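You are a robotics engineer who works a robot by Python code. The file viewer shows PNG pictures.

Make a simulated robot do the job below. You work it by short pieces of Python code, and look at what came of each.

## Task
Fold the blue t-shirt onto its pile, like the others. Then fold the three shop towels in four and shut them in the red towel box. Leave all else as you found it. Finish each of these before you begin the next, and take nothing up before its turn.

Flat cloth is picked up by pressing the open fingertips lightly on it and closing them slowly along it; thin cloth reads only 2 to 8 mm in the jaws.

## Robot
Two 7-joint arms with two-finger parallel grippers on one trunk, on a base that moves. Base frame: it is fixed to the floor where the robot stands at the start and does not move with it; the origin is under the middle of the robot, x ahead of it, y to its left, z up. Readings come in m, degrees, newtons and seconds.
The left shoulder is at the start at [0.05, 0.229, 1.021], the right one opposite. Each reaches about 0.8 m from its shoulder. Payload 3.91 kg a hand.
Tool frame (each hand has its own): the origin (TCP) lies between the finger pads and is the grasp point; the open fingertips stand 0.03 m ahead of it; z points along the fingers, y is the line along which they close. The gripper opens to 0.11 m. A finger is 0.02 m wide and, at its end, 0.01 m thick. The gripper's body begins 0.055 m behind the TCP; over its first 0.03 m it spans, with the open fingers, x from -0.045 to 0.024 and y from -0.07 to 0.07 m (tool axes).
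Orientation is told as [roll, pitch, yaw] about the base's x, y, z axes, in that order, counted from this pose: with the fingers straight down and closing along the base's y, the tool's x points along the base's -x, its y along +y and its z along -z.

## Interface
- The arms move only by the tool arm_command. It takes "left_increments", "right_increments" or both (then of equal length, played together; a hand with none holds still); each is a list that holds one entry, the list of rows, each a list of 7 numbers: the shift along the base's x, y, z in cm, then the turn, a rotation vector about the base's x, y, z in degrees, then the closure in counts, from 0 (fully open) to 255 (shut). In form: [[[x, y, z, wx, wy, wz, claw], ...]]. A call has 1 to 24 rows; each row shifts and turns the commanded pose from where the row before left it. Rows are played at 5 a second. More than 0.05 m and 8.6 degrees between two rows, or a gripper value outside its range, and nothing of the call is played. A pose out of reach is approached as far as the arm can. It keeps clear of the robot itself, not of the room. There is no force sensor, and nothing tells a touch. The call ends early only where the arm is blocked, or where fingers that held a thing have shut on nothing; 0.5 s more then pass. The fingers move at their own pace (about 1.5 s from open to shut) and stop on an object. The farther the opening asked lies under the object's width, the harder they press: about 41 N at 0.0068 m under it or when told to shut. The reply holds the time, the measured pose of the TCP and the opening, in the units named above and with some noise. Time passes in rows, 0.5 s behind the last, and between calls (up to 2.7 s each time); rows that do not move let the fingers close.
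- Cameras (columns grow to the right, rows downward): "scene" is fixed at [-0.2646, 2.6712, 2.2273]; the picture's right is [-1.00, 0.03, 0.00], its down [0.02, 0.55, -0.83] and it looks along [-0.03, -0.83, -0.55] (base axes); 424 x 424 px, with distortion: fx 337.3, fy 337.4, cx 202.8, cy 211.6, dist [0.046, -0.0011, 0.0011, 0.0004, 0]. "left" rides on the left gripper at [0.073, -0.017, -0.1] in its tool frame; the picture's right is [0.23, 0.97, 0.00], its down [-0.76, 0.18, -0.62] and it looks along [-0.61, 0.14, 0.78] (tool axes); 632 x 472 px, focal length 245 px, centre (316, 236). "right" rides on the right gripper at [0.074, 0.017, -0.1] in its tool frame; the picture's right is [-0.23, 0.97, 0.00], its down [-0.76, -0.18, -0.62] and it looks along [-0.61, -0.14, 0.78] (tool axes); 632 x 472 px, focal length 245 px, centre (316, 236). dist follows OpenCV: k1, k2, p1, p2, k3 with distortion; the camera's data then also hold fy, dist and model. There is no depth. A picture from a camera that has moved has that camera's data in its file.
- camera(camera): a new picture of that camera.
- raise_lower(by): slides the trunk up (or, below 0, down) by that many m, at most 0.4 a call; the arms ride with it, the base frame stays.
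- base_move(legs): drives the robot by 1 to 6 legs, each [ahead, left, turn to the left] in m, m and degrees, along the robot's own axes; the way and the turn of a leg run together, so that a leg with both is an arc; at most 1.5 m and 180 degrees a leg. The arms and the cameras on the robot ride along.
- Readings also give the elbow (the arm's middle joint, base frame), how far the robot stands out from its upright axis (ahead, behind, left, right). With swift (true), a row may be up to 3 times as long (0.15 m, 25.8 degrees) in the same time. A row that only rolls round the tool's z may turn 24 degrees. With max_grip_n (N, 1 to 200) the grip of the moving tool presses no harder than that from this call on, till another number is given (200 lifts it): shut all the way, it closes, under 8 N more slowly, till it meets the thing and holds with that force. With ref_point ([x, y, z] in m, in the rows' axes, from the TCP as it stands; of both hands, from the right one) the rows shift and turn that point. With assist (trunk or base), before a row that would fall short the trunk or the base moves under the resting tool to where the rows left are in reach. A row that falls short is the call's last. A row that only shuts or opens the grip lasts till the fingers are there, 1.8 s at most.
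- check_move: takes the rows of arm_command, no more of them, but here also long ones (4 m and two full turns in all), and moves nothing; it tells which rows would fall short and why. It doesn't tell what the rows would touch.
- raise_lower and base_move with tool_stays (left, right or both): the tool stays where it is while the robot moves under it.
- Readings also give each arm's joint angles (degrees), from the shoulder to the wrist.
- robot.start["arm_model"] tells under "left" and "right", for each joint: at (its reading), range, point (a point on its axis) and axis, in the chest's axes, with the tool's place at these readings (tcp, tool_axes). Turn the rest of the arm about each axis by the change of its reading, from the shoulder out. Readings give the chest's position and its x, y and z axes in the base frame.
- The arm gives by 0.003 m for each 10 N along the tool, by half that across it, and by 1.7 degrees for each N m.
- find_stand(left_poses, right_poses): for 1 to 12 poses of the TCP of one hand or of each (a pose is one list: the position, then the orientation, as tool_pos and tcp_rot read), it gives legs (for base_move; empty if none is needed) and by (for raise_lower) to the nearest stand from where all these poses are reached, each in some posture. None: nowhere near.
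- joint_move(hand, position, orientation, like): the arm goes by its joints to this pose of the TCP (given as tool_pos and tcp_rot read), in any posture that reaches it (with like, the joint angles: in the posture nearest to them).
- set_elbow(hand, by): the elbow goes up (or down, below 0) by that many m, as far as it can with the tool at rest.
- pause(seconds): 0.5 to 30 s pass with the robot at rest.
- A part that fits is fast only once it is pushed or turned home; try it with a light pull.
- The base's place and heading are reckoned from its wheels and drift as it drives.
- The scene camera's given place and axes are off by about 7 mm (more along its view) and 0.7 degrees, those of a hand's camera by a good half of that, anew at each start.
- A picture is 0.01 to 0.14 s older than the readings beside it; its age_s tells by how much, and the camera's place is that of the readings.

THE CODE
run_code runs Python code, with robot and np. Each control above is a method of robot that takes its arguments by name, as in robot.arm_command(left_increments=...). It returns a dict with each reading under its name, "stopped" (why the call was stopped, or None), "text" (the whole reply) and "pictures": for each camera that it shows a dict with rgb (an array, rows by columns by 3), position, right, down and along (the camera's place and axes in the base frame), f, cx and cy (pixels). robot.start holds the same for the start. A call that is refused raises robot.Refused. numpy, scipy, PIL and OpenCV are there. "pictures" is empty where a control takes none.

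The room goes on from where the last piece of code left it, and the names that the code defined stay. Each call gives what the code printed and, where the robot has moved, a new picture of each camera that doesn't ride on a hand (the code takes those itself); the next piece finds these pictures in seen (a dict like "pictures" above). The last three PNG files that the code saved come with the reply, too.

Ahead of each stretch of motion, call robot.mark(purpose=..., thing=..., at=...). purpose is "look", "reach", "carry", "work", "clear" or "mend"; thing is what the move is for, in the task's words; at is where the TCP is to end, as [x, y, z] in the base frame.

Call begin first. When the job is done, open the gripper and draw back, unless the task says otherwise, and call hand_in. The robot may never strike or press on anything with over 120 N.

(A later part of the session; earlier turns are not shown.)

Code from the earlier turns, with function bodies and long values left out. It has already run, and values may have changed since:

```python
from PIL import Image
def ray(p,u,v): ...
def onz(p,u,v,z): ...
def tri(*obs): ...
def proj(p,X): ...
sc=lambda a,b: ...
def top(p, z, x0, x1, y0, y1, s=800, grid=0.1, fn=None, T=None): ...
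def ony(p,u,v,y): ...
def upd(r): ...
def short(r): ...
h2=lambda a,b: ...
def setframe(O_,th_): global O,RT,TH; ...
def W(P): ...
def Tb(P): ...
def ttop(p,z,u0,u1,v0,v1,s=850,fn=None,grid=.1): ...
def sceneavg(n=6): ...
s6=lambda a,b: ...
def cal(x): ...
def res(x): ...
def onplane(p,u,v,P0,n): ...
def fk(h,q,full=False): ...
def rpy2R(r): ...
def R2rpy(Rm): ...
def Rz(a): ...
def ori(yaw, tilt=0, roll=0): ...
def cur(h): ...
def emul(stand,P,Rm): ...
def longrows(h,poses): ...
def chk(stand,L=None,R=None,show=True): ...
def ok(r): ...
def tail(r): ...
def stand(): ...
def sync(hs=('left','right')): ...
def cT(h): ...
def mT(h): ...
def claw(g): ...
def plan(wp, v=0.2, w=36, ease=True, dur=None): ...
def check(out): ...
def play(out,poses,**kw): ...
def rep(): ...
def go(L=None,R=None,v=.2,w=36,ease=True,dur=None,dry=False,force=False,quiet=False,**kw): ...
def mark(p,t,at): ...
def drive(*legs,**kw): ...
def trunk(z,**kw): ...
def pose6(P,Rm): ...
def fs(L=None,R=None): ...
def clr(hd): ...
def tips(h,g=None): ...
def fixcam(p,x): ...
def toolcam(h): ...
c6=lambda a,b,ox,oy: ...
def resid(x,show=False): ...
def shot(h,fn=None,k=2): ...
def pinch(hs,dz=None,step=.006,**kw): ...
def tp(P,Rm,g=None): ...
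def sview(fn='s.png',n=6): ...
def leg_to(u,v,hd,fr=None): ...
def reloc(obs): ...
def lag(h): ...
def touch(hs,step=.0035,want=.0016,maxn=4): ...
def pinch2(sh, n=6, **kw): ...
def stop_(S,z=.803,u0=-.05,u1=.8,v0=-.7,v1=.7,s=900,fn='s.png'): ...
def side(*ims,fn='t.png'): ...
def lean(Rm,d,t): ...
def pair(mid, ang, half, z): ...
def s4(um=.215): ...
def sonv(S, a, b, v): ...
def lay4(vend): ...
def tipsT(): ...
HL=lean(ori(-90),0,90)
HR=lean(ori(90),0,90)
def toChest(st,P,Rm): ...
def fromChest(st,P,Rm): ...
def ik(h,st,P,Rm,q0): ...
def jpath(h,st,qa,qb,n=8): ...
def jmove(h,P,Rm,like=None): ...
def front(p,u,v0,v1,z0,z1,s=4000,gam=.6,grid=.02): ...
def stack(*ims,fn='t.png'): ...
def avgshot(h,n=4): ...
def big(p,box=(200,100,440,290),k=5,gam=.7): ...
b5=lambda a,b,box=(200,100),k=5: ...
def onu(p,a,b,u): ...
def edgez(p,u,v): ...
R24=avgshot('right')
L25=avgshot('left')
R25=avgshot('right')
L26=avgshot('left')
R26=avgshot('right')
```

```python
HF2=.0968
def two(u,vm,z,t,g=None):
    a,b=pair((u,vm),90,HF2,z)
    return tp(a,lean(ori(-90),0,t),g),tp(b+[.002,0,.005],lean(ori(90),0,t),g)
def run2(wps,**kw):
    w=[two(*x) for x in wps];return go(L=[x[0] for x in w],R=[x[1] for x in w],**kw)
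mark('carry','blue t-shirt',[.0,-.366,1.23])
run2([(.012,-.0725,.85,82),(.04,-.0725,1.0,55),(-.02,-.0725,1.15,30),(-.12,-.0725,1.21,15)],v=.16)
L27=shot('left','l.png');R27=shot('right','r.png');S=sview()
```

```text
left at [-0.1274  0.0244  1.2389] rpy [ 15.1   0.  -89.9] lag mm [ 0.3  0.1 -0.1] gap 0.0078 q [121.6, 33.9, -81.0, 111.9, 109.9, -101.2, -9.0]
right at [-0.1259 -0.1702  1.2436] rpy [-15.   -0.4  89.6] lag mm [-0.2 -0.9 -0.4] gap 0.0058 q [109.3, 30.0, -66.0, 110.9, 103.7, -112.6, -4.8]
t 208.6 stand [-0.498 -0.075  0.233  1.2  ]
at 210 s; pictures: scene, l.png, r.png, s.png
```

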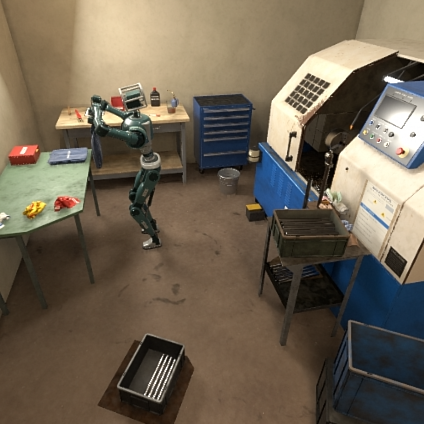

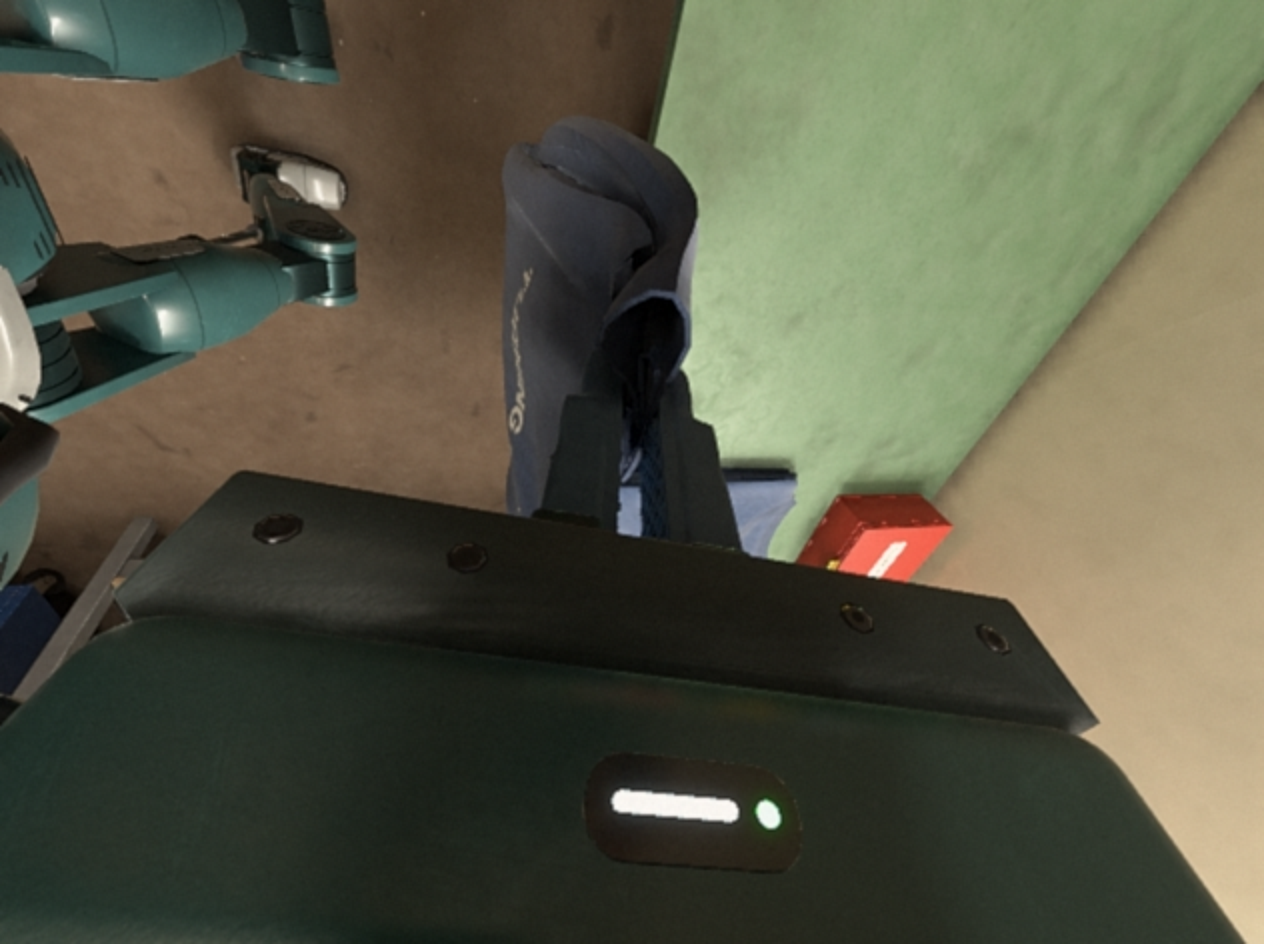

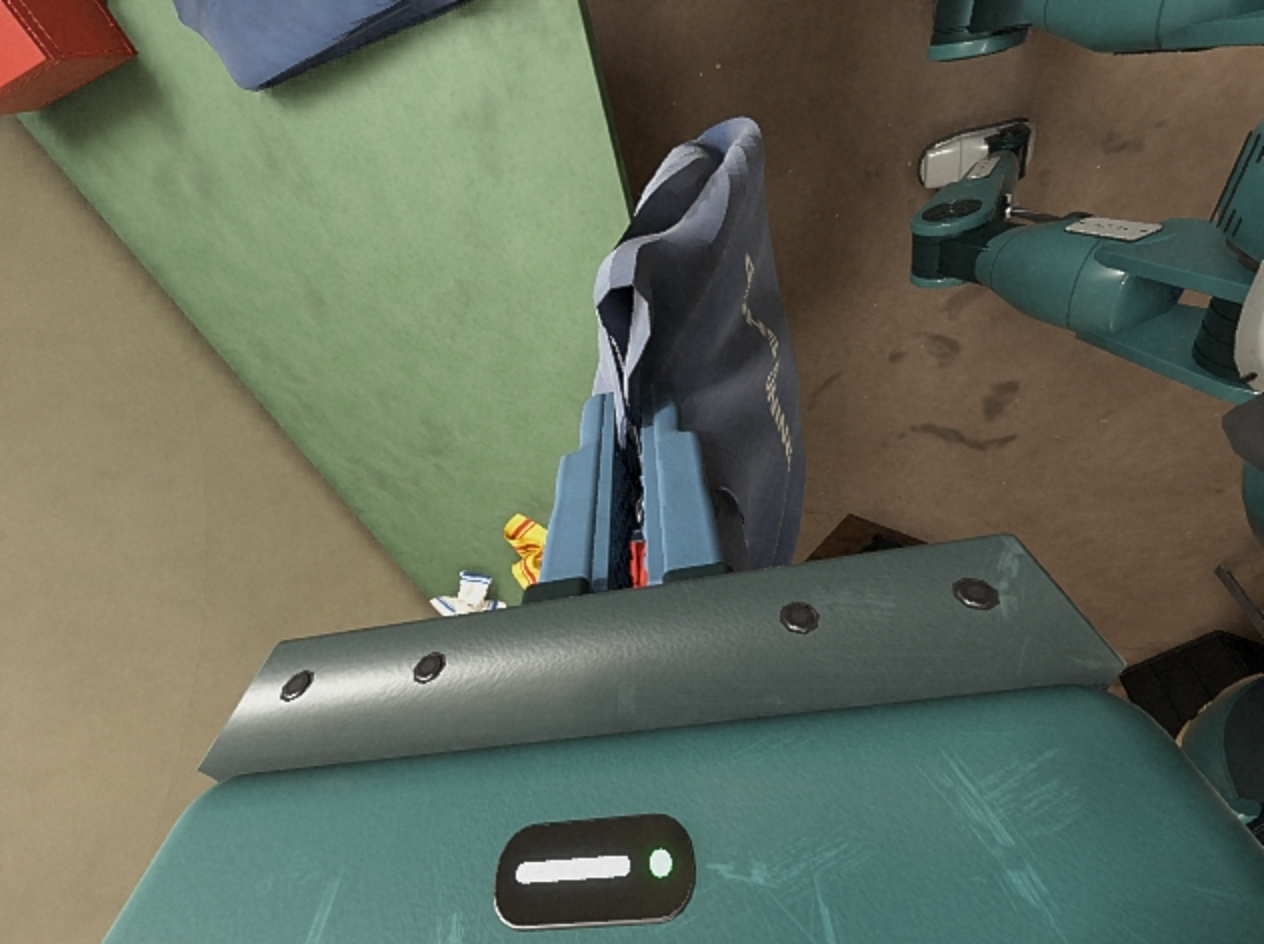

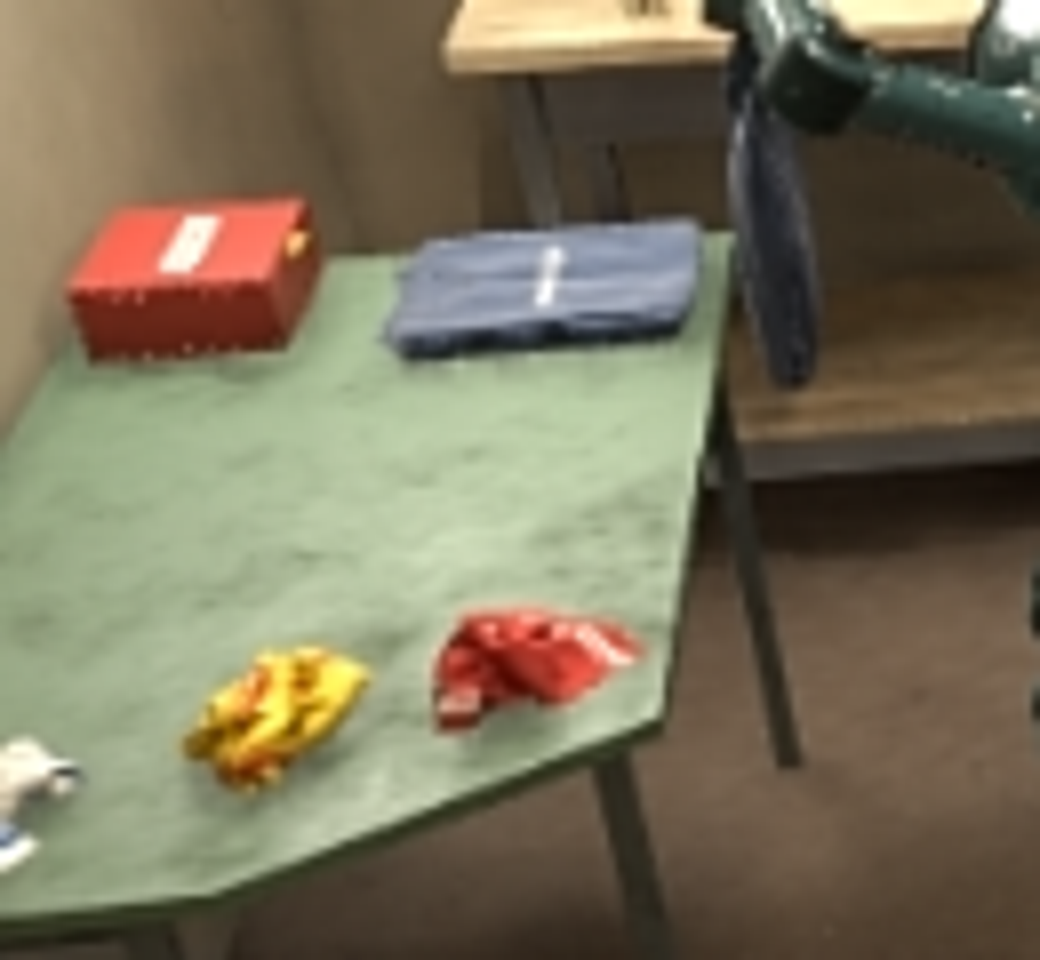

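```python
drive(leg_to(-.37,-.466,0));rep()
L28=shot('left','l.png');R28=shot('right','r.png')
side(ttop(L28,.838,-.1,.55,-.75,-.2,s=1200,grid=.05),ttop(R28,.838,-.1,.55,-.75,-.2,s=1200,grid=.05))
```

```text
stand [-0.368 -0.469  0.884  1.2  ]
left at [ 0.0023 -0.3643  1.2385] rpy [ 15.1   0.  -89.3] lag mm [0. 0. 0.] gap 0.0078 q [121.5, 33.9, -81.0, 111.9, 109.7, -101.2, -9.1]
right at [ 0.0056 -0.5583  1.2437] rpy [-15.1   0.1  90.3] lag mm [0. 0. 0.] gap 0.0058 q [109.3, 29.7, -66.1, 110.8, 103.5, -112.9, -4.8]
t 214.5 stand [-0.368 -0.469  0.884  1.2  ]
at 215 s; pictures: scene, l.png, r.png, t.png
```

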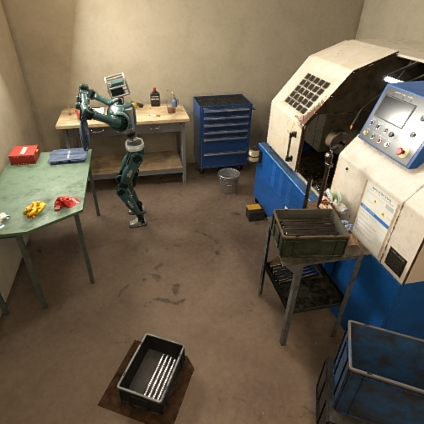

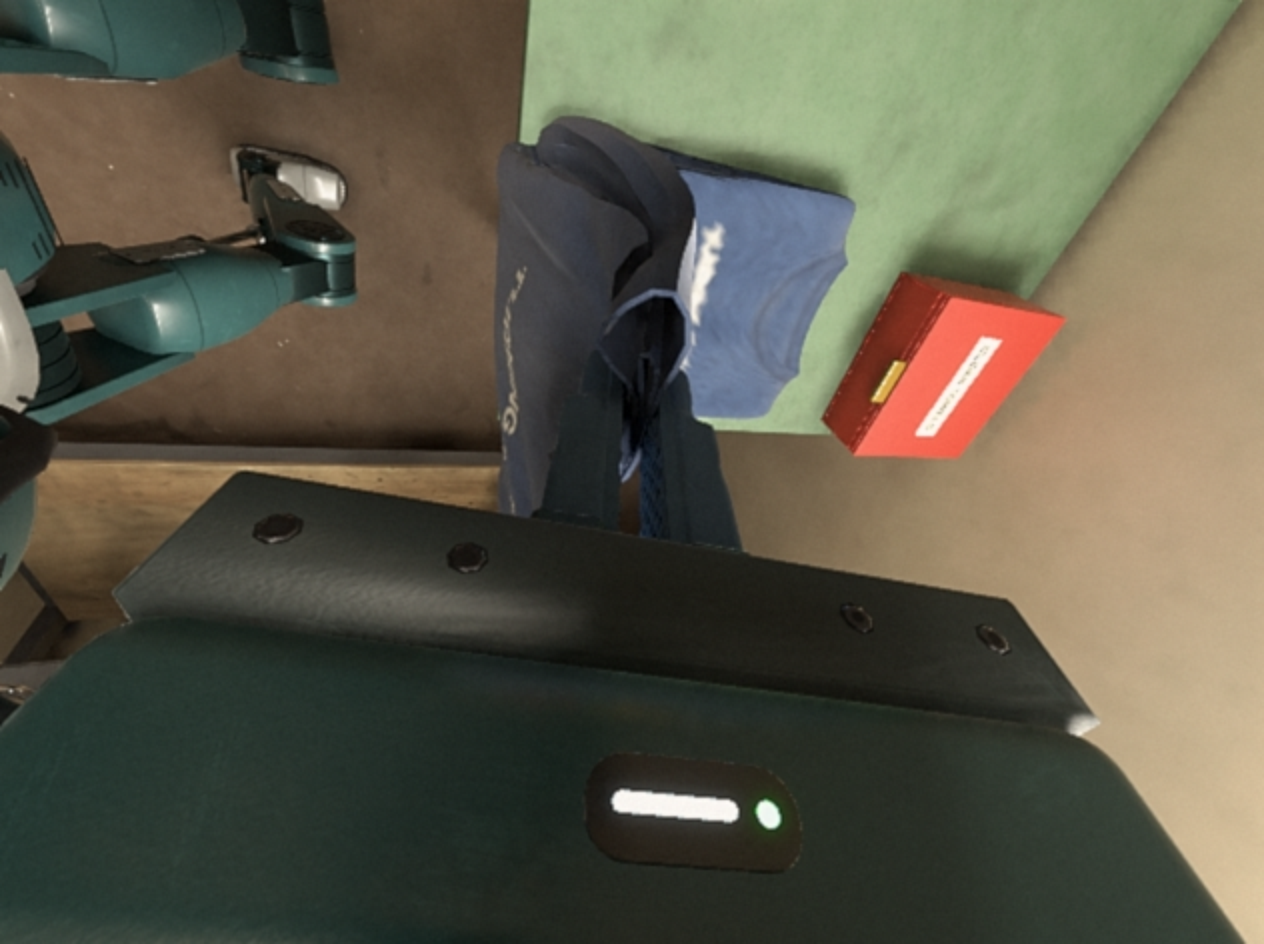

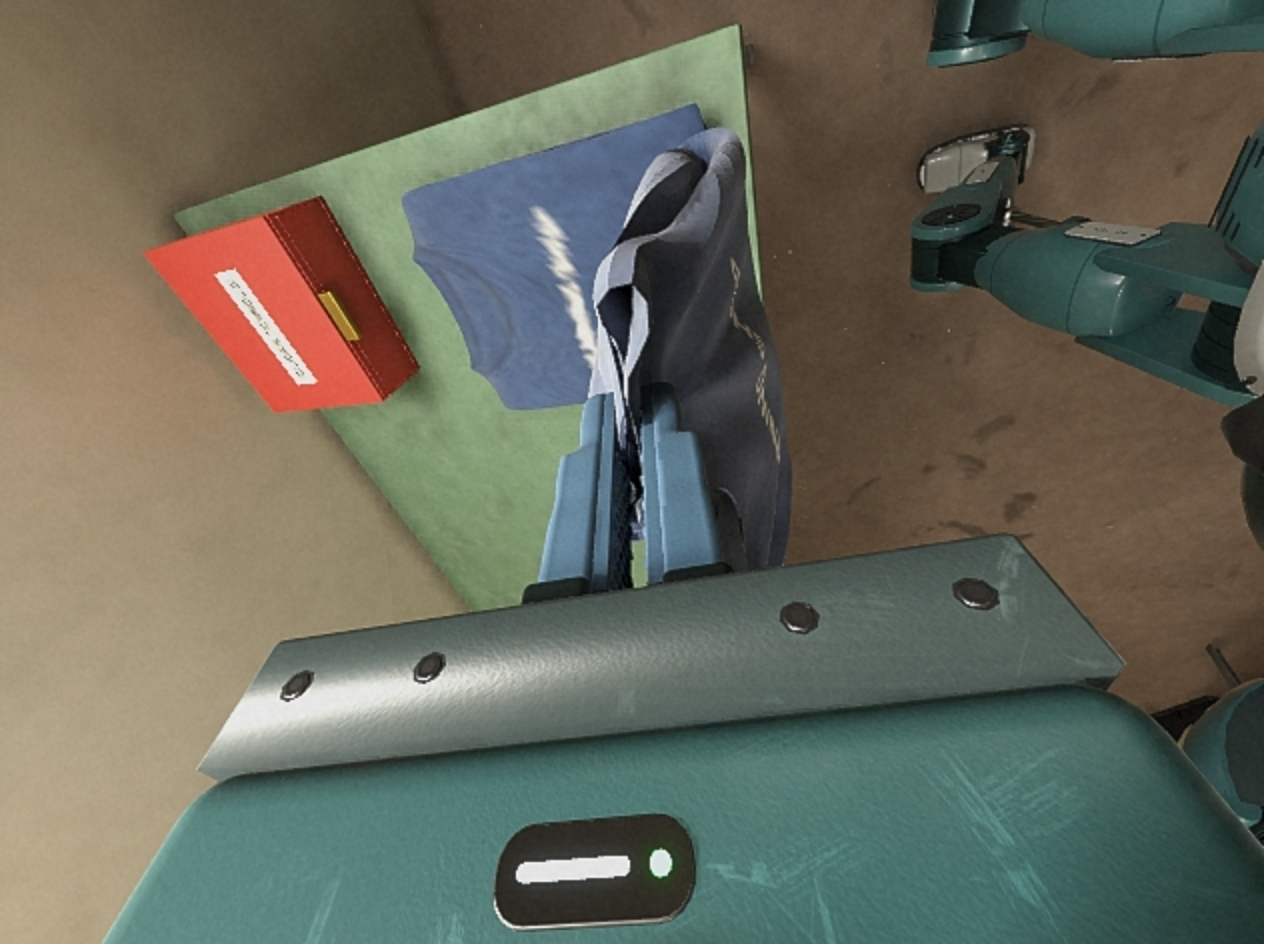

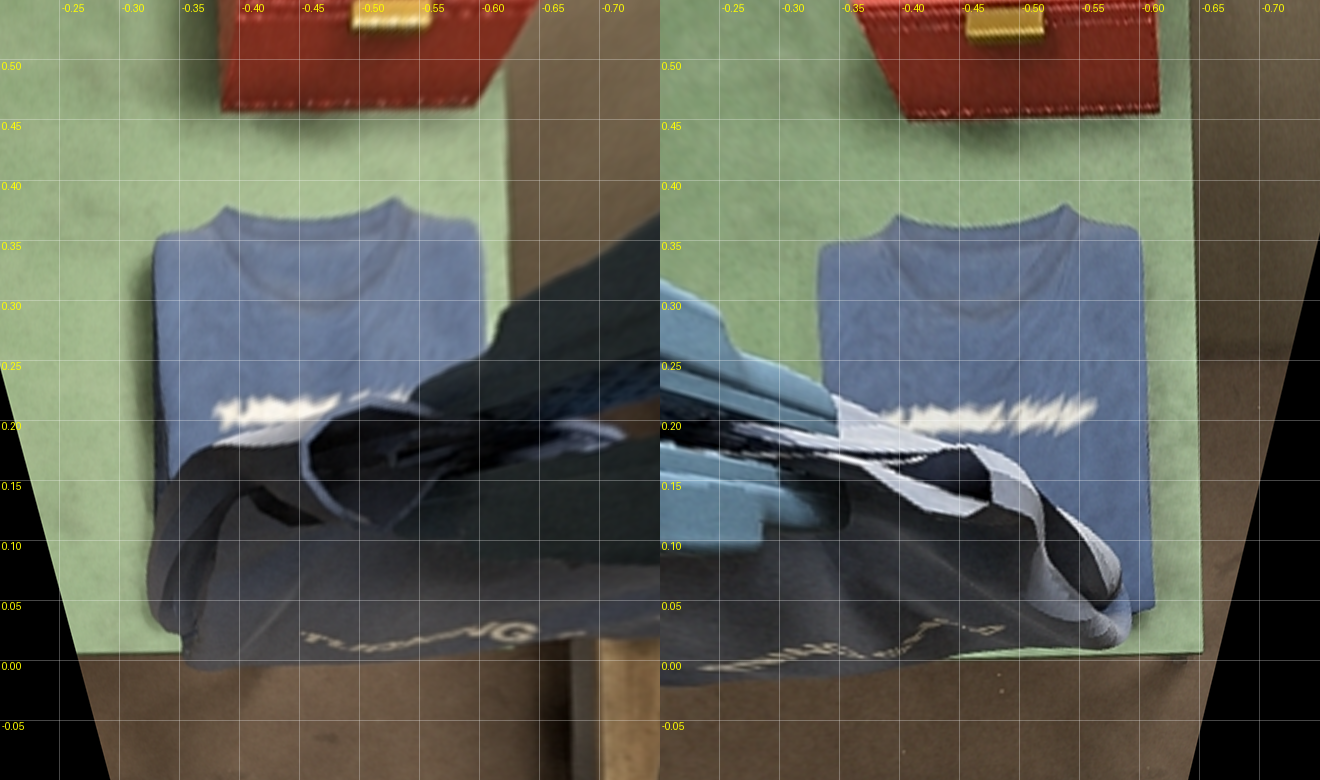

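```python
mark('carry','blue t-shirt',[.35,-.37,.90])
run2([(.012,-.474,1.155,10),(.055,-.474,1.118,8),(.14,-.472,1.045,2)],v=.12,quiet=True)
drive([.165,0,0],tool_stays='both');rep()
S=sview();L29=shot('left','l.png');R29=shot('right','r.png')
for t in(-30,-25,-20,-15): print(t,run2([(.25,-.469,.945,t*.6),(.337,-.467,.874,t)],v=.12,dry=True))
```

```text
BASE t: 225.4
left_tool_pos: [0.8739, -0.3097, 1.0758]
left_tcp_rot: [1.8, 0.1, -78.4]
left_finger_gap: 0.0078
left_joint angles: [103.3, 33.4, -91.1, 119.8, 100.9, -89.9, -4.6]
left_elbow: [0.766, -0.0289, 1.2622]
right_tool_pos: [0.9149, -0.4987, 1.0806]
right_tcp_rot: [-2.1, 0.1, 101.7]
right_finger_gap: 0.0058
right_joint angles: [99.9, 37.9, -86.3, 121.9, 99.7, -94.1, -4.7]
right_elbow: [0.9249, -0.7989, 1.2448]
trunk travel left (down, up): [-0.42, 0.083]
robot x, y, heading: [0.5437, -0.4682, 12.4]
stands out: [0.42, 0.3, 0.44, 0.46]
chest position: [0.5428, -0.4697, 1.1996]
chest axes: [[0.9766, 0.2149, 0.0], [-0.2149, 0.9766, 0.0], [0.0, 0.0, 1.0]]
stopped in leg 1: the robot was blocked (the scanner: something stands in the base's way); the commanded pose is now the measured one
stand [-0.215 -0.467  0.872  1.2  ]
left at [ 0.1415 -0.3761  1.0758] rpy [  1.8   0.1 -89.9] lag mm [0. 0. 0.] gap 0.0078 q [103.3, 33.4, -91.1, 119.8, 100.9, -89.9, -4.6]
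right at [ 0.1438 -0.5695  1.0806] rpy [-2.1  0.1 90.2] lag mm [0. 0. 0.] gap 0.0058 q [99.9, 37.9, -86.3, 121.9, 99.7, -94.1, -4.7]
t 225.4 stand [-0.215 -0.467  0.872  1.2  ]
CHECK 13 left hand would fall short: row 12, 13 (row 12: the arm is stretched; short by 0.017 m and 2.0 degrees; no clear posture reaches the last pose from here; it does with the base 0.1 m ahead and 0.0 to the left; it does with the tool turned by [6.0, -29.0, 0.0] degrees about the base axes; with assist the robot looks for a place from which the rows are in reach)
right hand would fall short: row 12, 13 (row 12: the arm is stretched; short by 0.012 m and 1.0 degrees; no clear posture reaches the last pose from here; it does with the base 0.1 m ahead and 0.0 to the left; it does with the tool turned by [6.0, -29.0, 0.0] degrees about the base axes; with assist the robot looks for a place from which the rows are in reach)
-30 False
CHECK 13 left hand would fall short: row 13 (row 13: the arm is stretched; short by 0.01 m and 1.0 degrees; the last pose is in reach with the trunk moved by -0.15 m; with assist the robot looks for a place from which the rows are in reach)
right hand would fall short: row 13 (row 13: the arm is stretched; short by 0.008 m and 1.0 degrees; the last pose is in reach with the trunk moved by -0.05 m; with assist the robot looks for a place from which the rows are in reach)
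-25 False
-20 True
-15 True
at 230 s; pictures: scene, s.png, l.png, r.png
```

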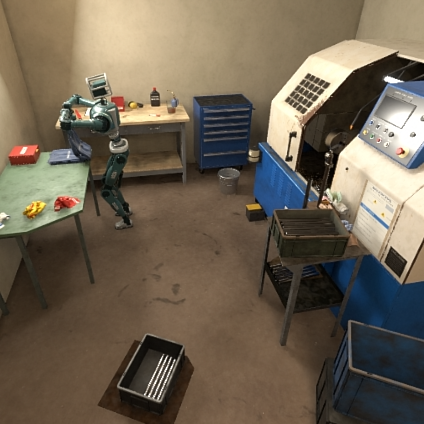

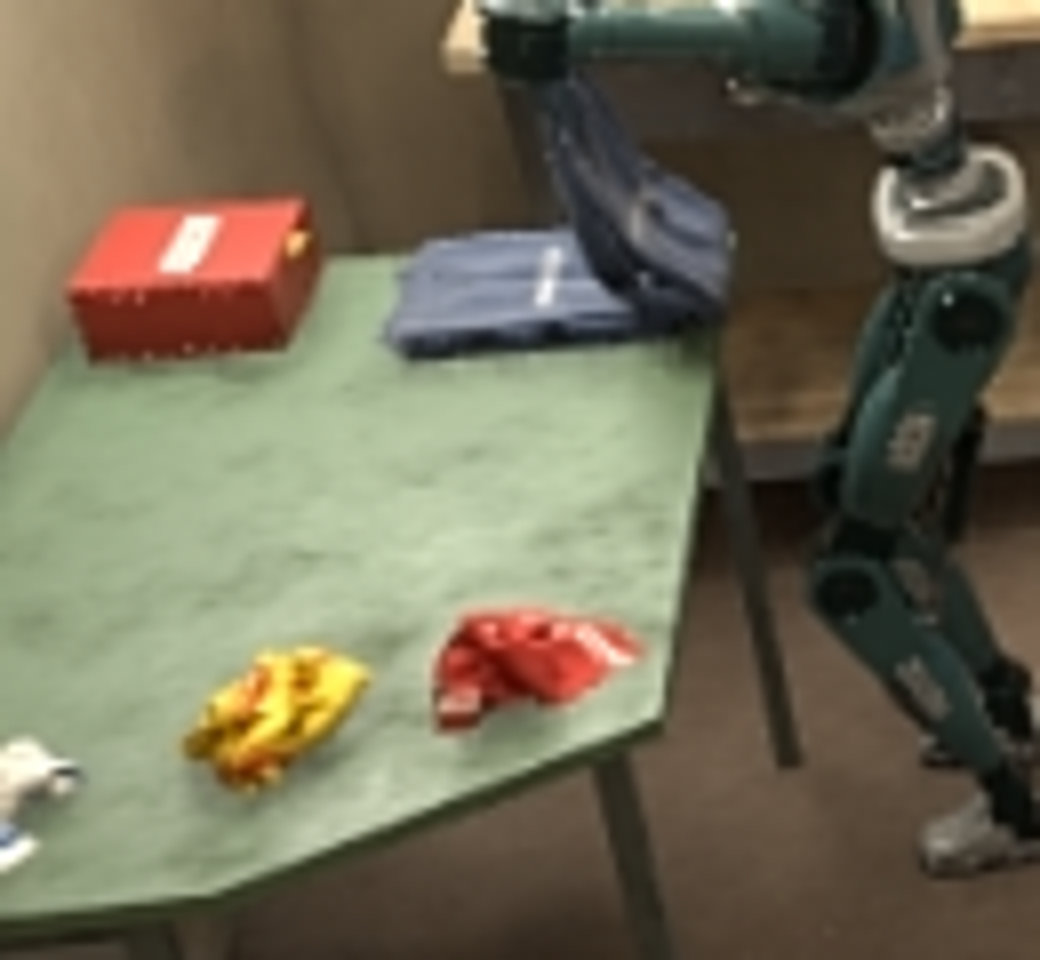

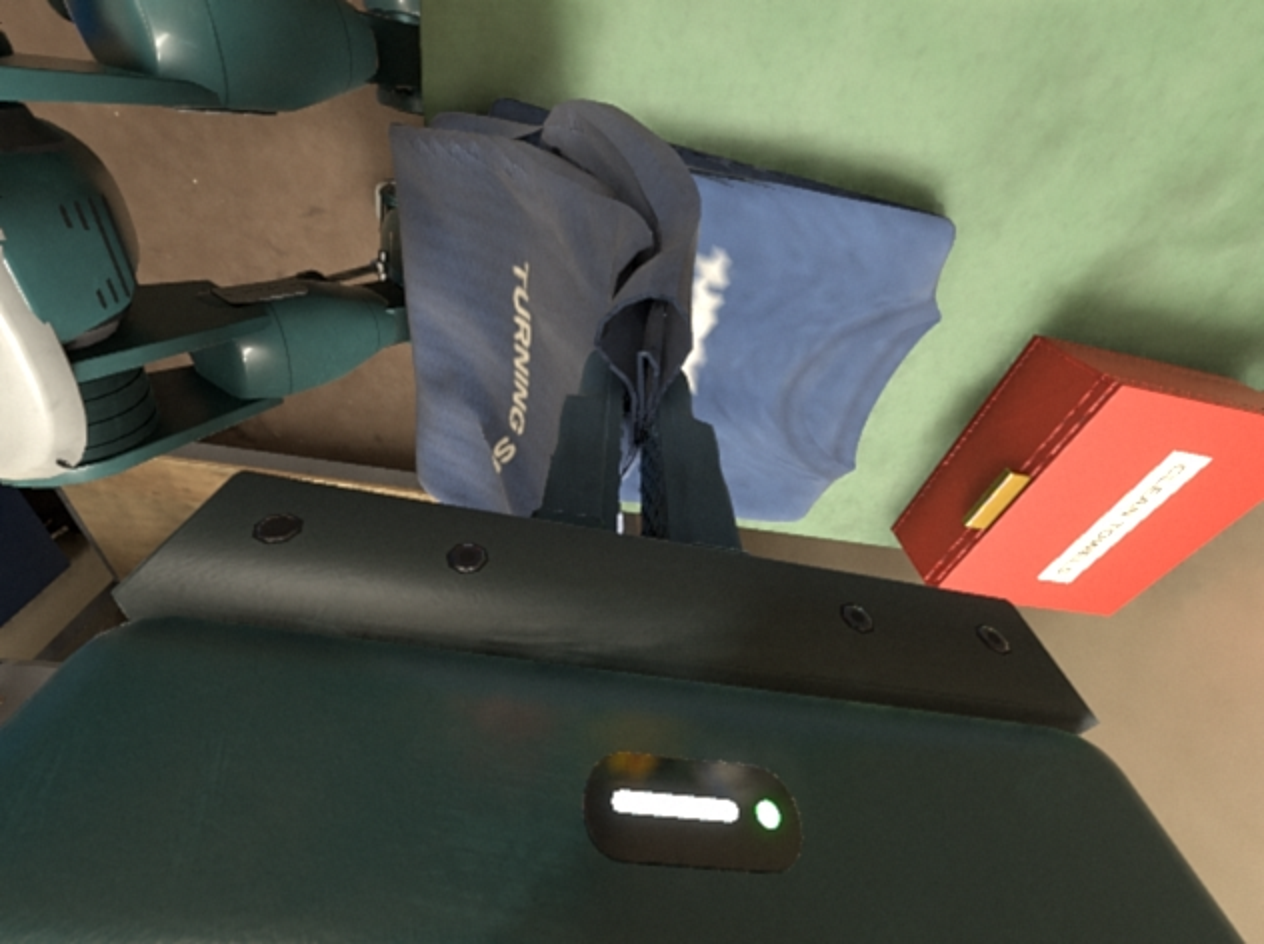

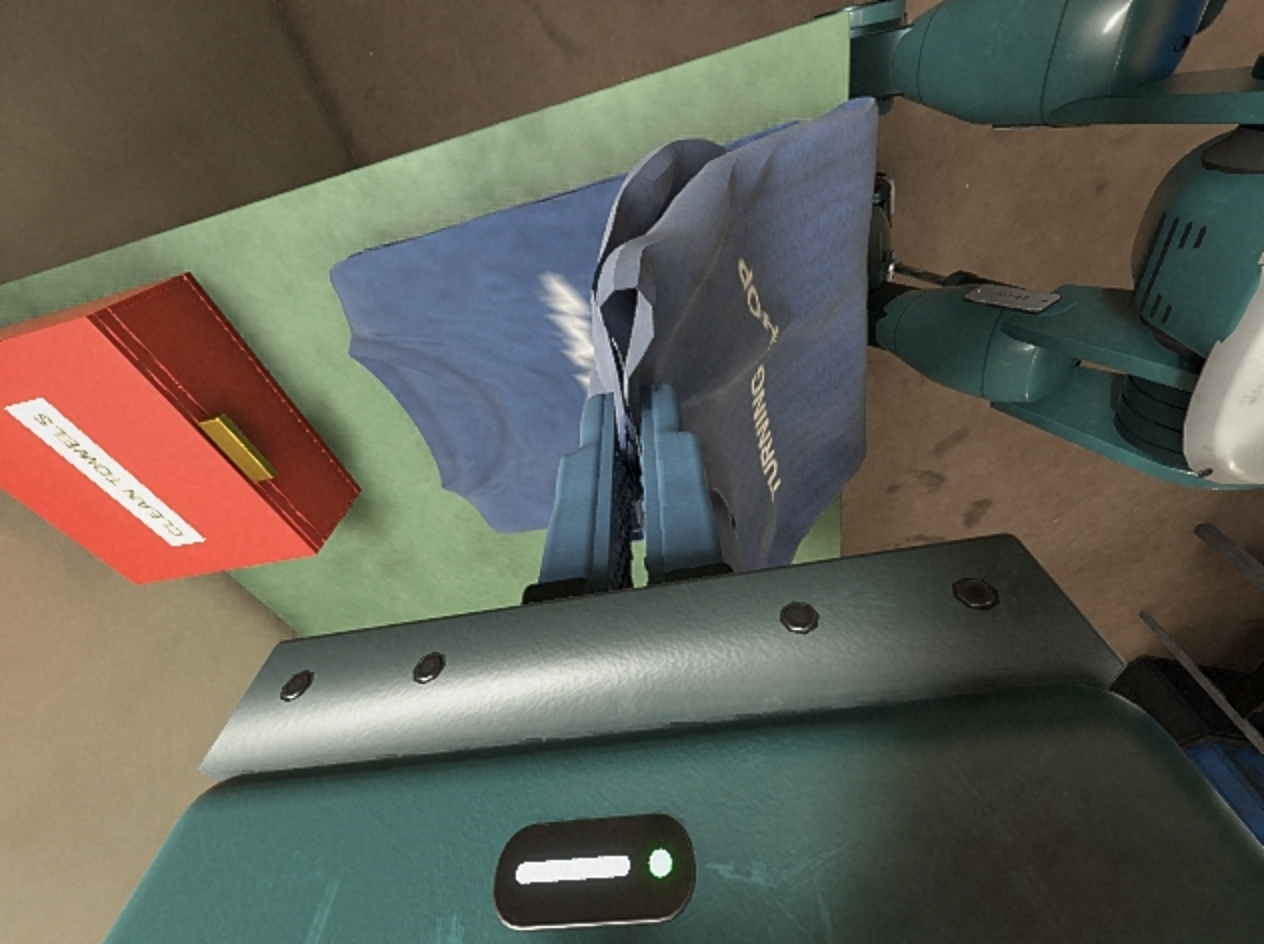

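```python
rep()
```

```text
left at [ 0.1415 -0.3761  1.0758] rpy [  1.8   0.1 -89.9] lag mm [0. 0. 0.] gap 0.0078 q [103.3, 33.4, -91.1, 119.8, 100.9, -89.9, -4.6]
right at [ 0.1438 -0.5695  1.0806] rpy [-2.1  0.1 90.2] lag mm [0. 0. 0.] gap 0.0058 q [99.9, 37.9, -86.3, 121.9, 99.7, -94.1, -4.7]
t 225.4 stand [-0.215 -0.467  0.872  1.2  ]
at 230 s; pictures: none, as the robot has not moved
```

```python
mark('carry','blue t-shirt onto its pile',(.337,-.467,.9))
run2([(.25,-.469,.945,-12),(.337,-.467,.874,-20)],v=.12)
La=shot('left');Ra=shot('right')
side(ttop(La,.85,-.05,.45,-.7,-.25,s=1200),ttop(Ra,.85,-.05,.45,-.7,-.25,s=1200))
sview()
```

```text
left at [ 0.3465 -0.3711  0.9021] rpy [-20.2   0.1 -90.1] lag mm [-0.7 -0.9 -0.1] gap 0.0078 q [79.8, -4.0, -98.2, 19.6, 101.4, -96.6, -67.3]
right at [ 0.3487 -0.5641  0.9077] rpy [19.9 -0.1 90.1] lag mm [-0.6 -0.3  0.5] gap 0.0058 q [80.0, 2.7, -94.3, 29.4, 98.5, -96.6, -62.4]
t 233.8 stand [-0.215 -0.467  0.867  1.199]
at 237 s; pictures: scene, t.png, s.png
```

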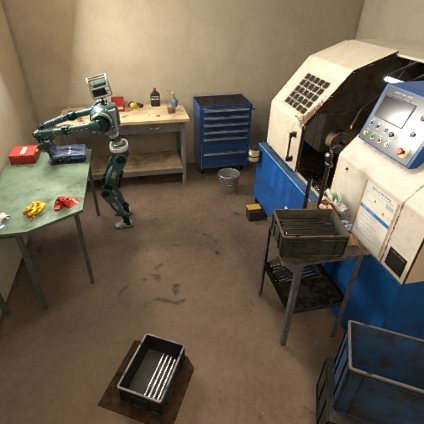

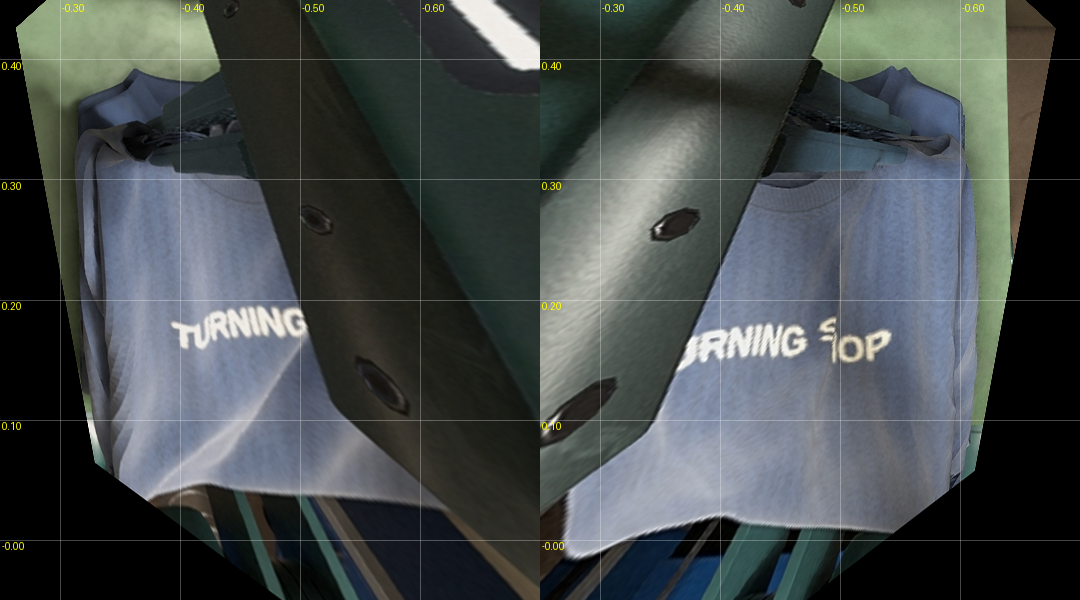

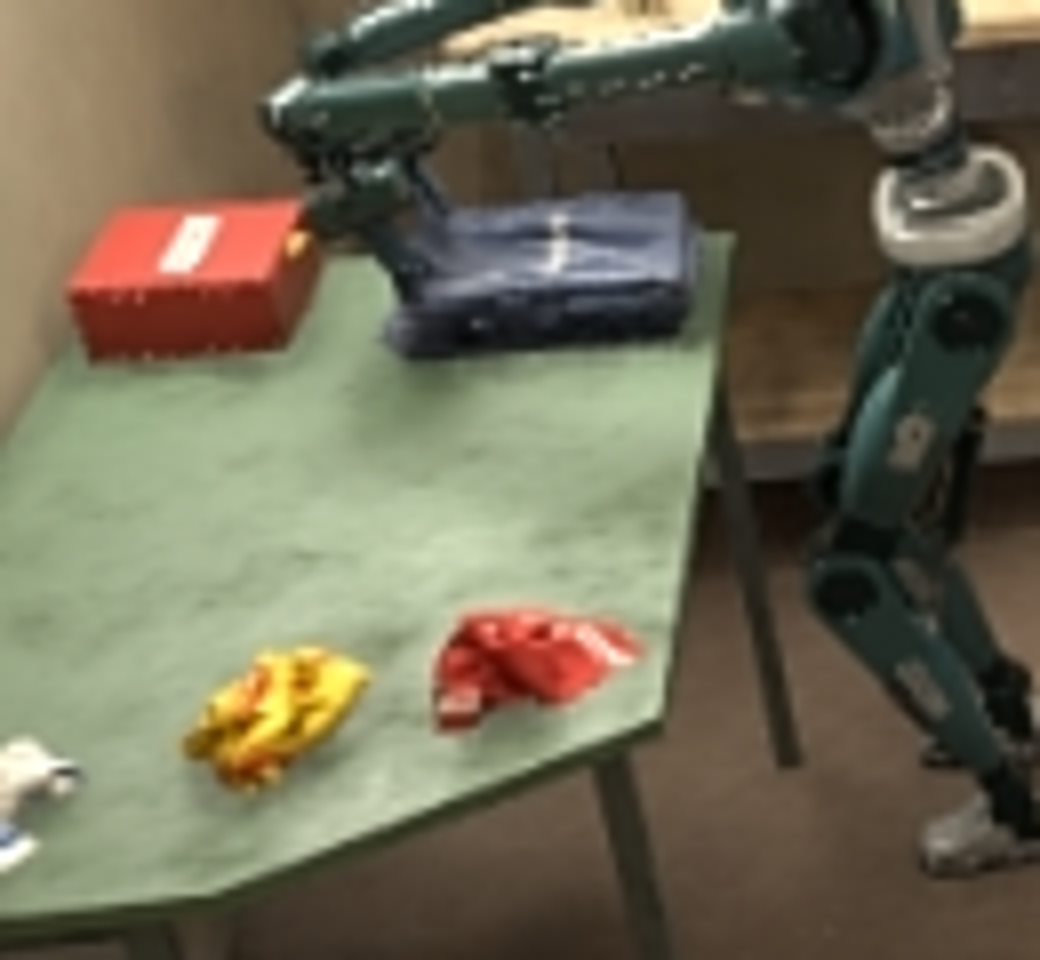

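```python
wps=[(.352,-.467,.872,-15,.04),(.378,-.467,.895,-8,.045),(.365,-.467,.98,0,.045)]
print(run2(wps,v=.1,dur=[.8,0,0],dry=True))
```

```text
True
at 240 s; pictures: scene
```

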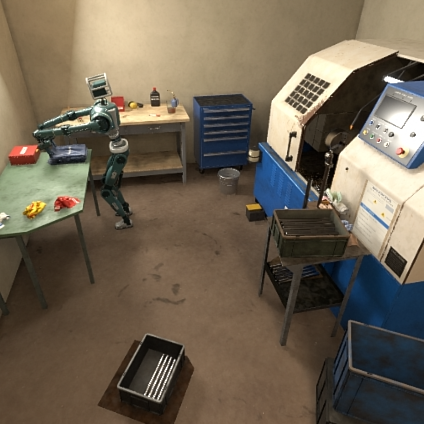

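```python
mark('clear','blue t-shirt',(.365,-.467,1.01))
run2(wps,v=.1,dur=[.8,0,0])
La=shot('left','l.png');Ra=shot('right','r.png')
side(ttop(La,.86,-.05,.45,-.7,-.25,s=1200),ttop(Ra,.86,-.05,.45,-.7,-.25,s=1200))
S1=sview()
```

```text
left at [ 0.3645 -0.3703  1.0097] rpy [  0.    0.1 -90. ] lag mm [-0.5 -0.1 -0.3] gap 0.0445 q [93.6, 14.0, -97.1, 59.4, 96.1, -86.5, -45.9]
right at [ 0.3669 -0.5644  1.015 ] rpy [-0.   0.3 89.9] lag mm [-0.1 -0.6  0. ] gap 0.0442 q [92.2, 17.1, -93.1, 61.6, 92.8, -89.0, -44.6]
t 243.0 stand [-0.215 -0.467  0.872  1.199]
at 243 s; pictures: scene, r.png, t.png, s.png
```

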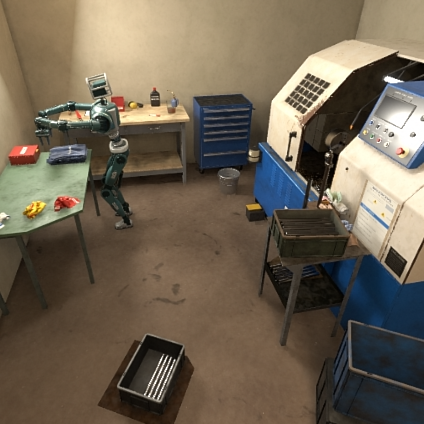

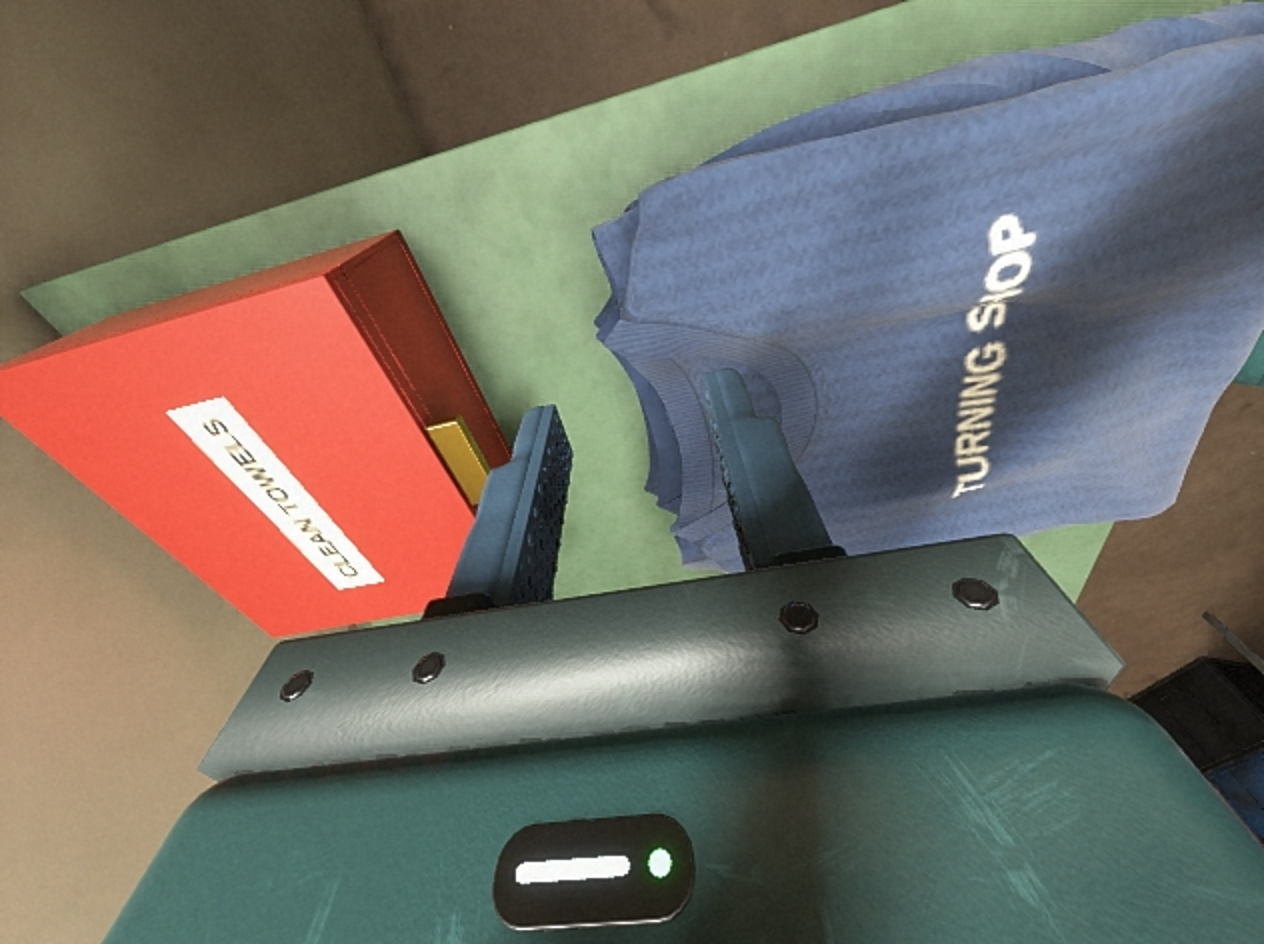

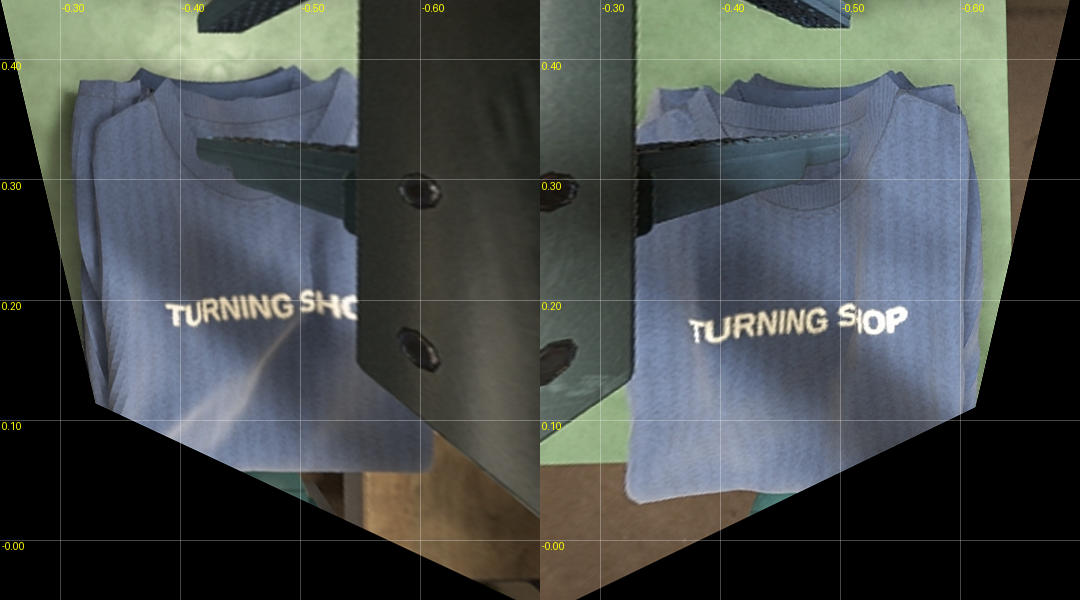

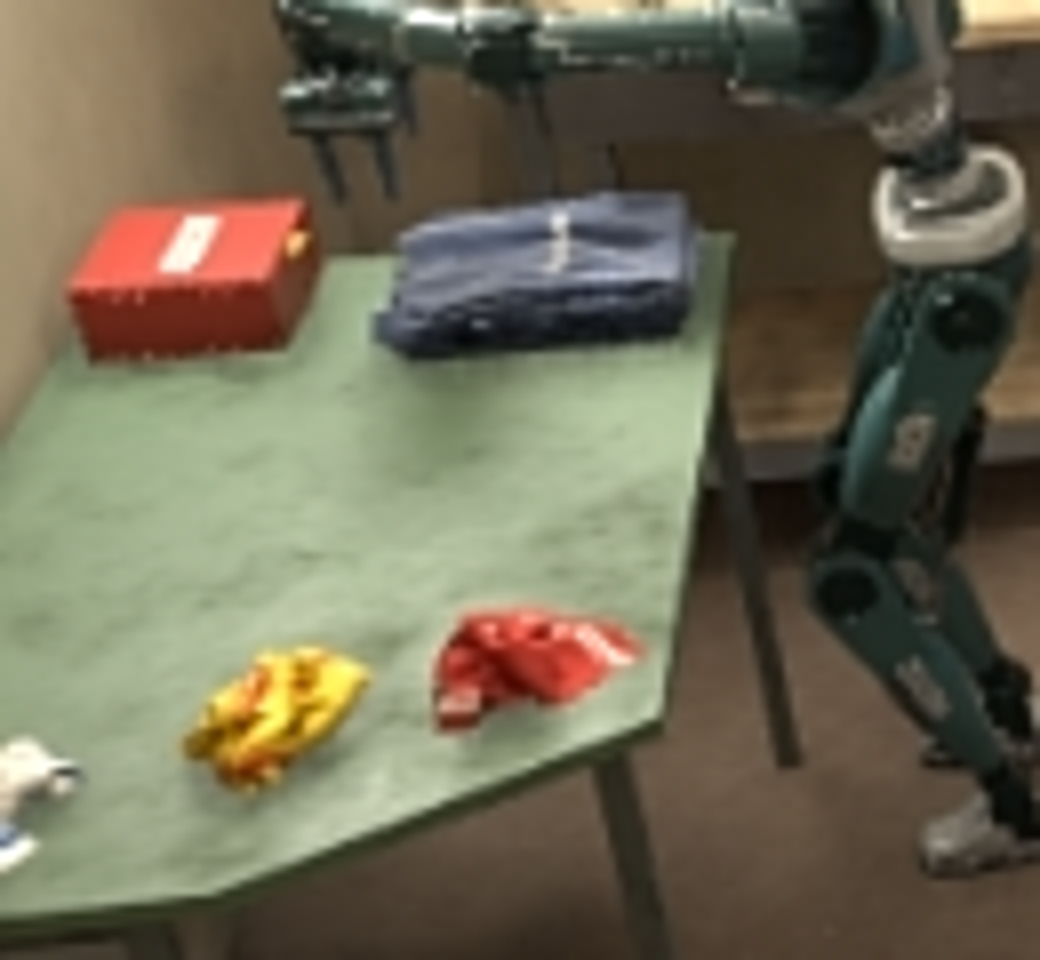

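View l.png

```text
The path l.png is not an absolute path, it should start with `/`. Maybe you meant /l.png?
```

```python
import os
print(os.getcwd())
La=avgshot('left');Ra=avgshot('right')
Image.fromarray(La['rgb']).resize((1264,944),Image.BICUBIC).save('l.png')
side(ttop(La,.889,.4,.8,-.7,-.3,s=1400,grid=.05),ttop(Ra,.889,.4,.8,-.7,-.3,s=1400,grid=.05))
```

```text
/workdir/runs/start0
at 243 s; pictures: l.png, t.png
```

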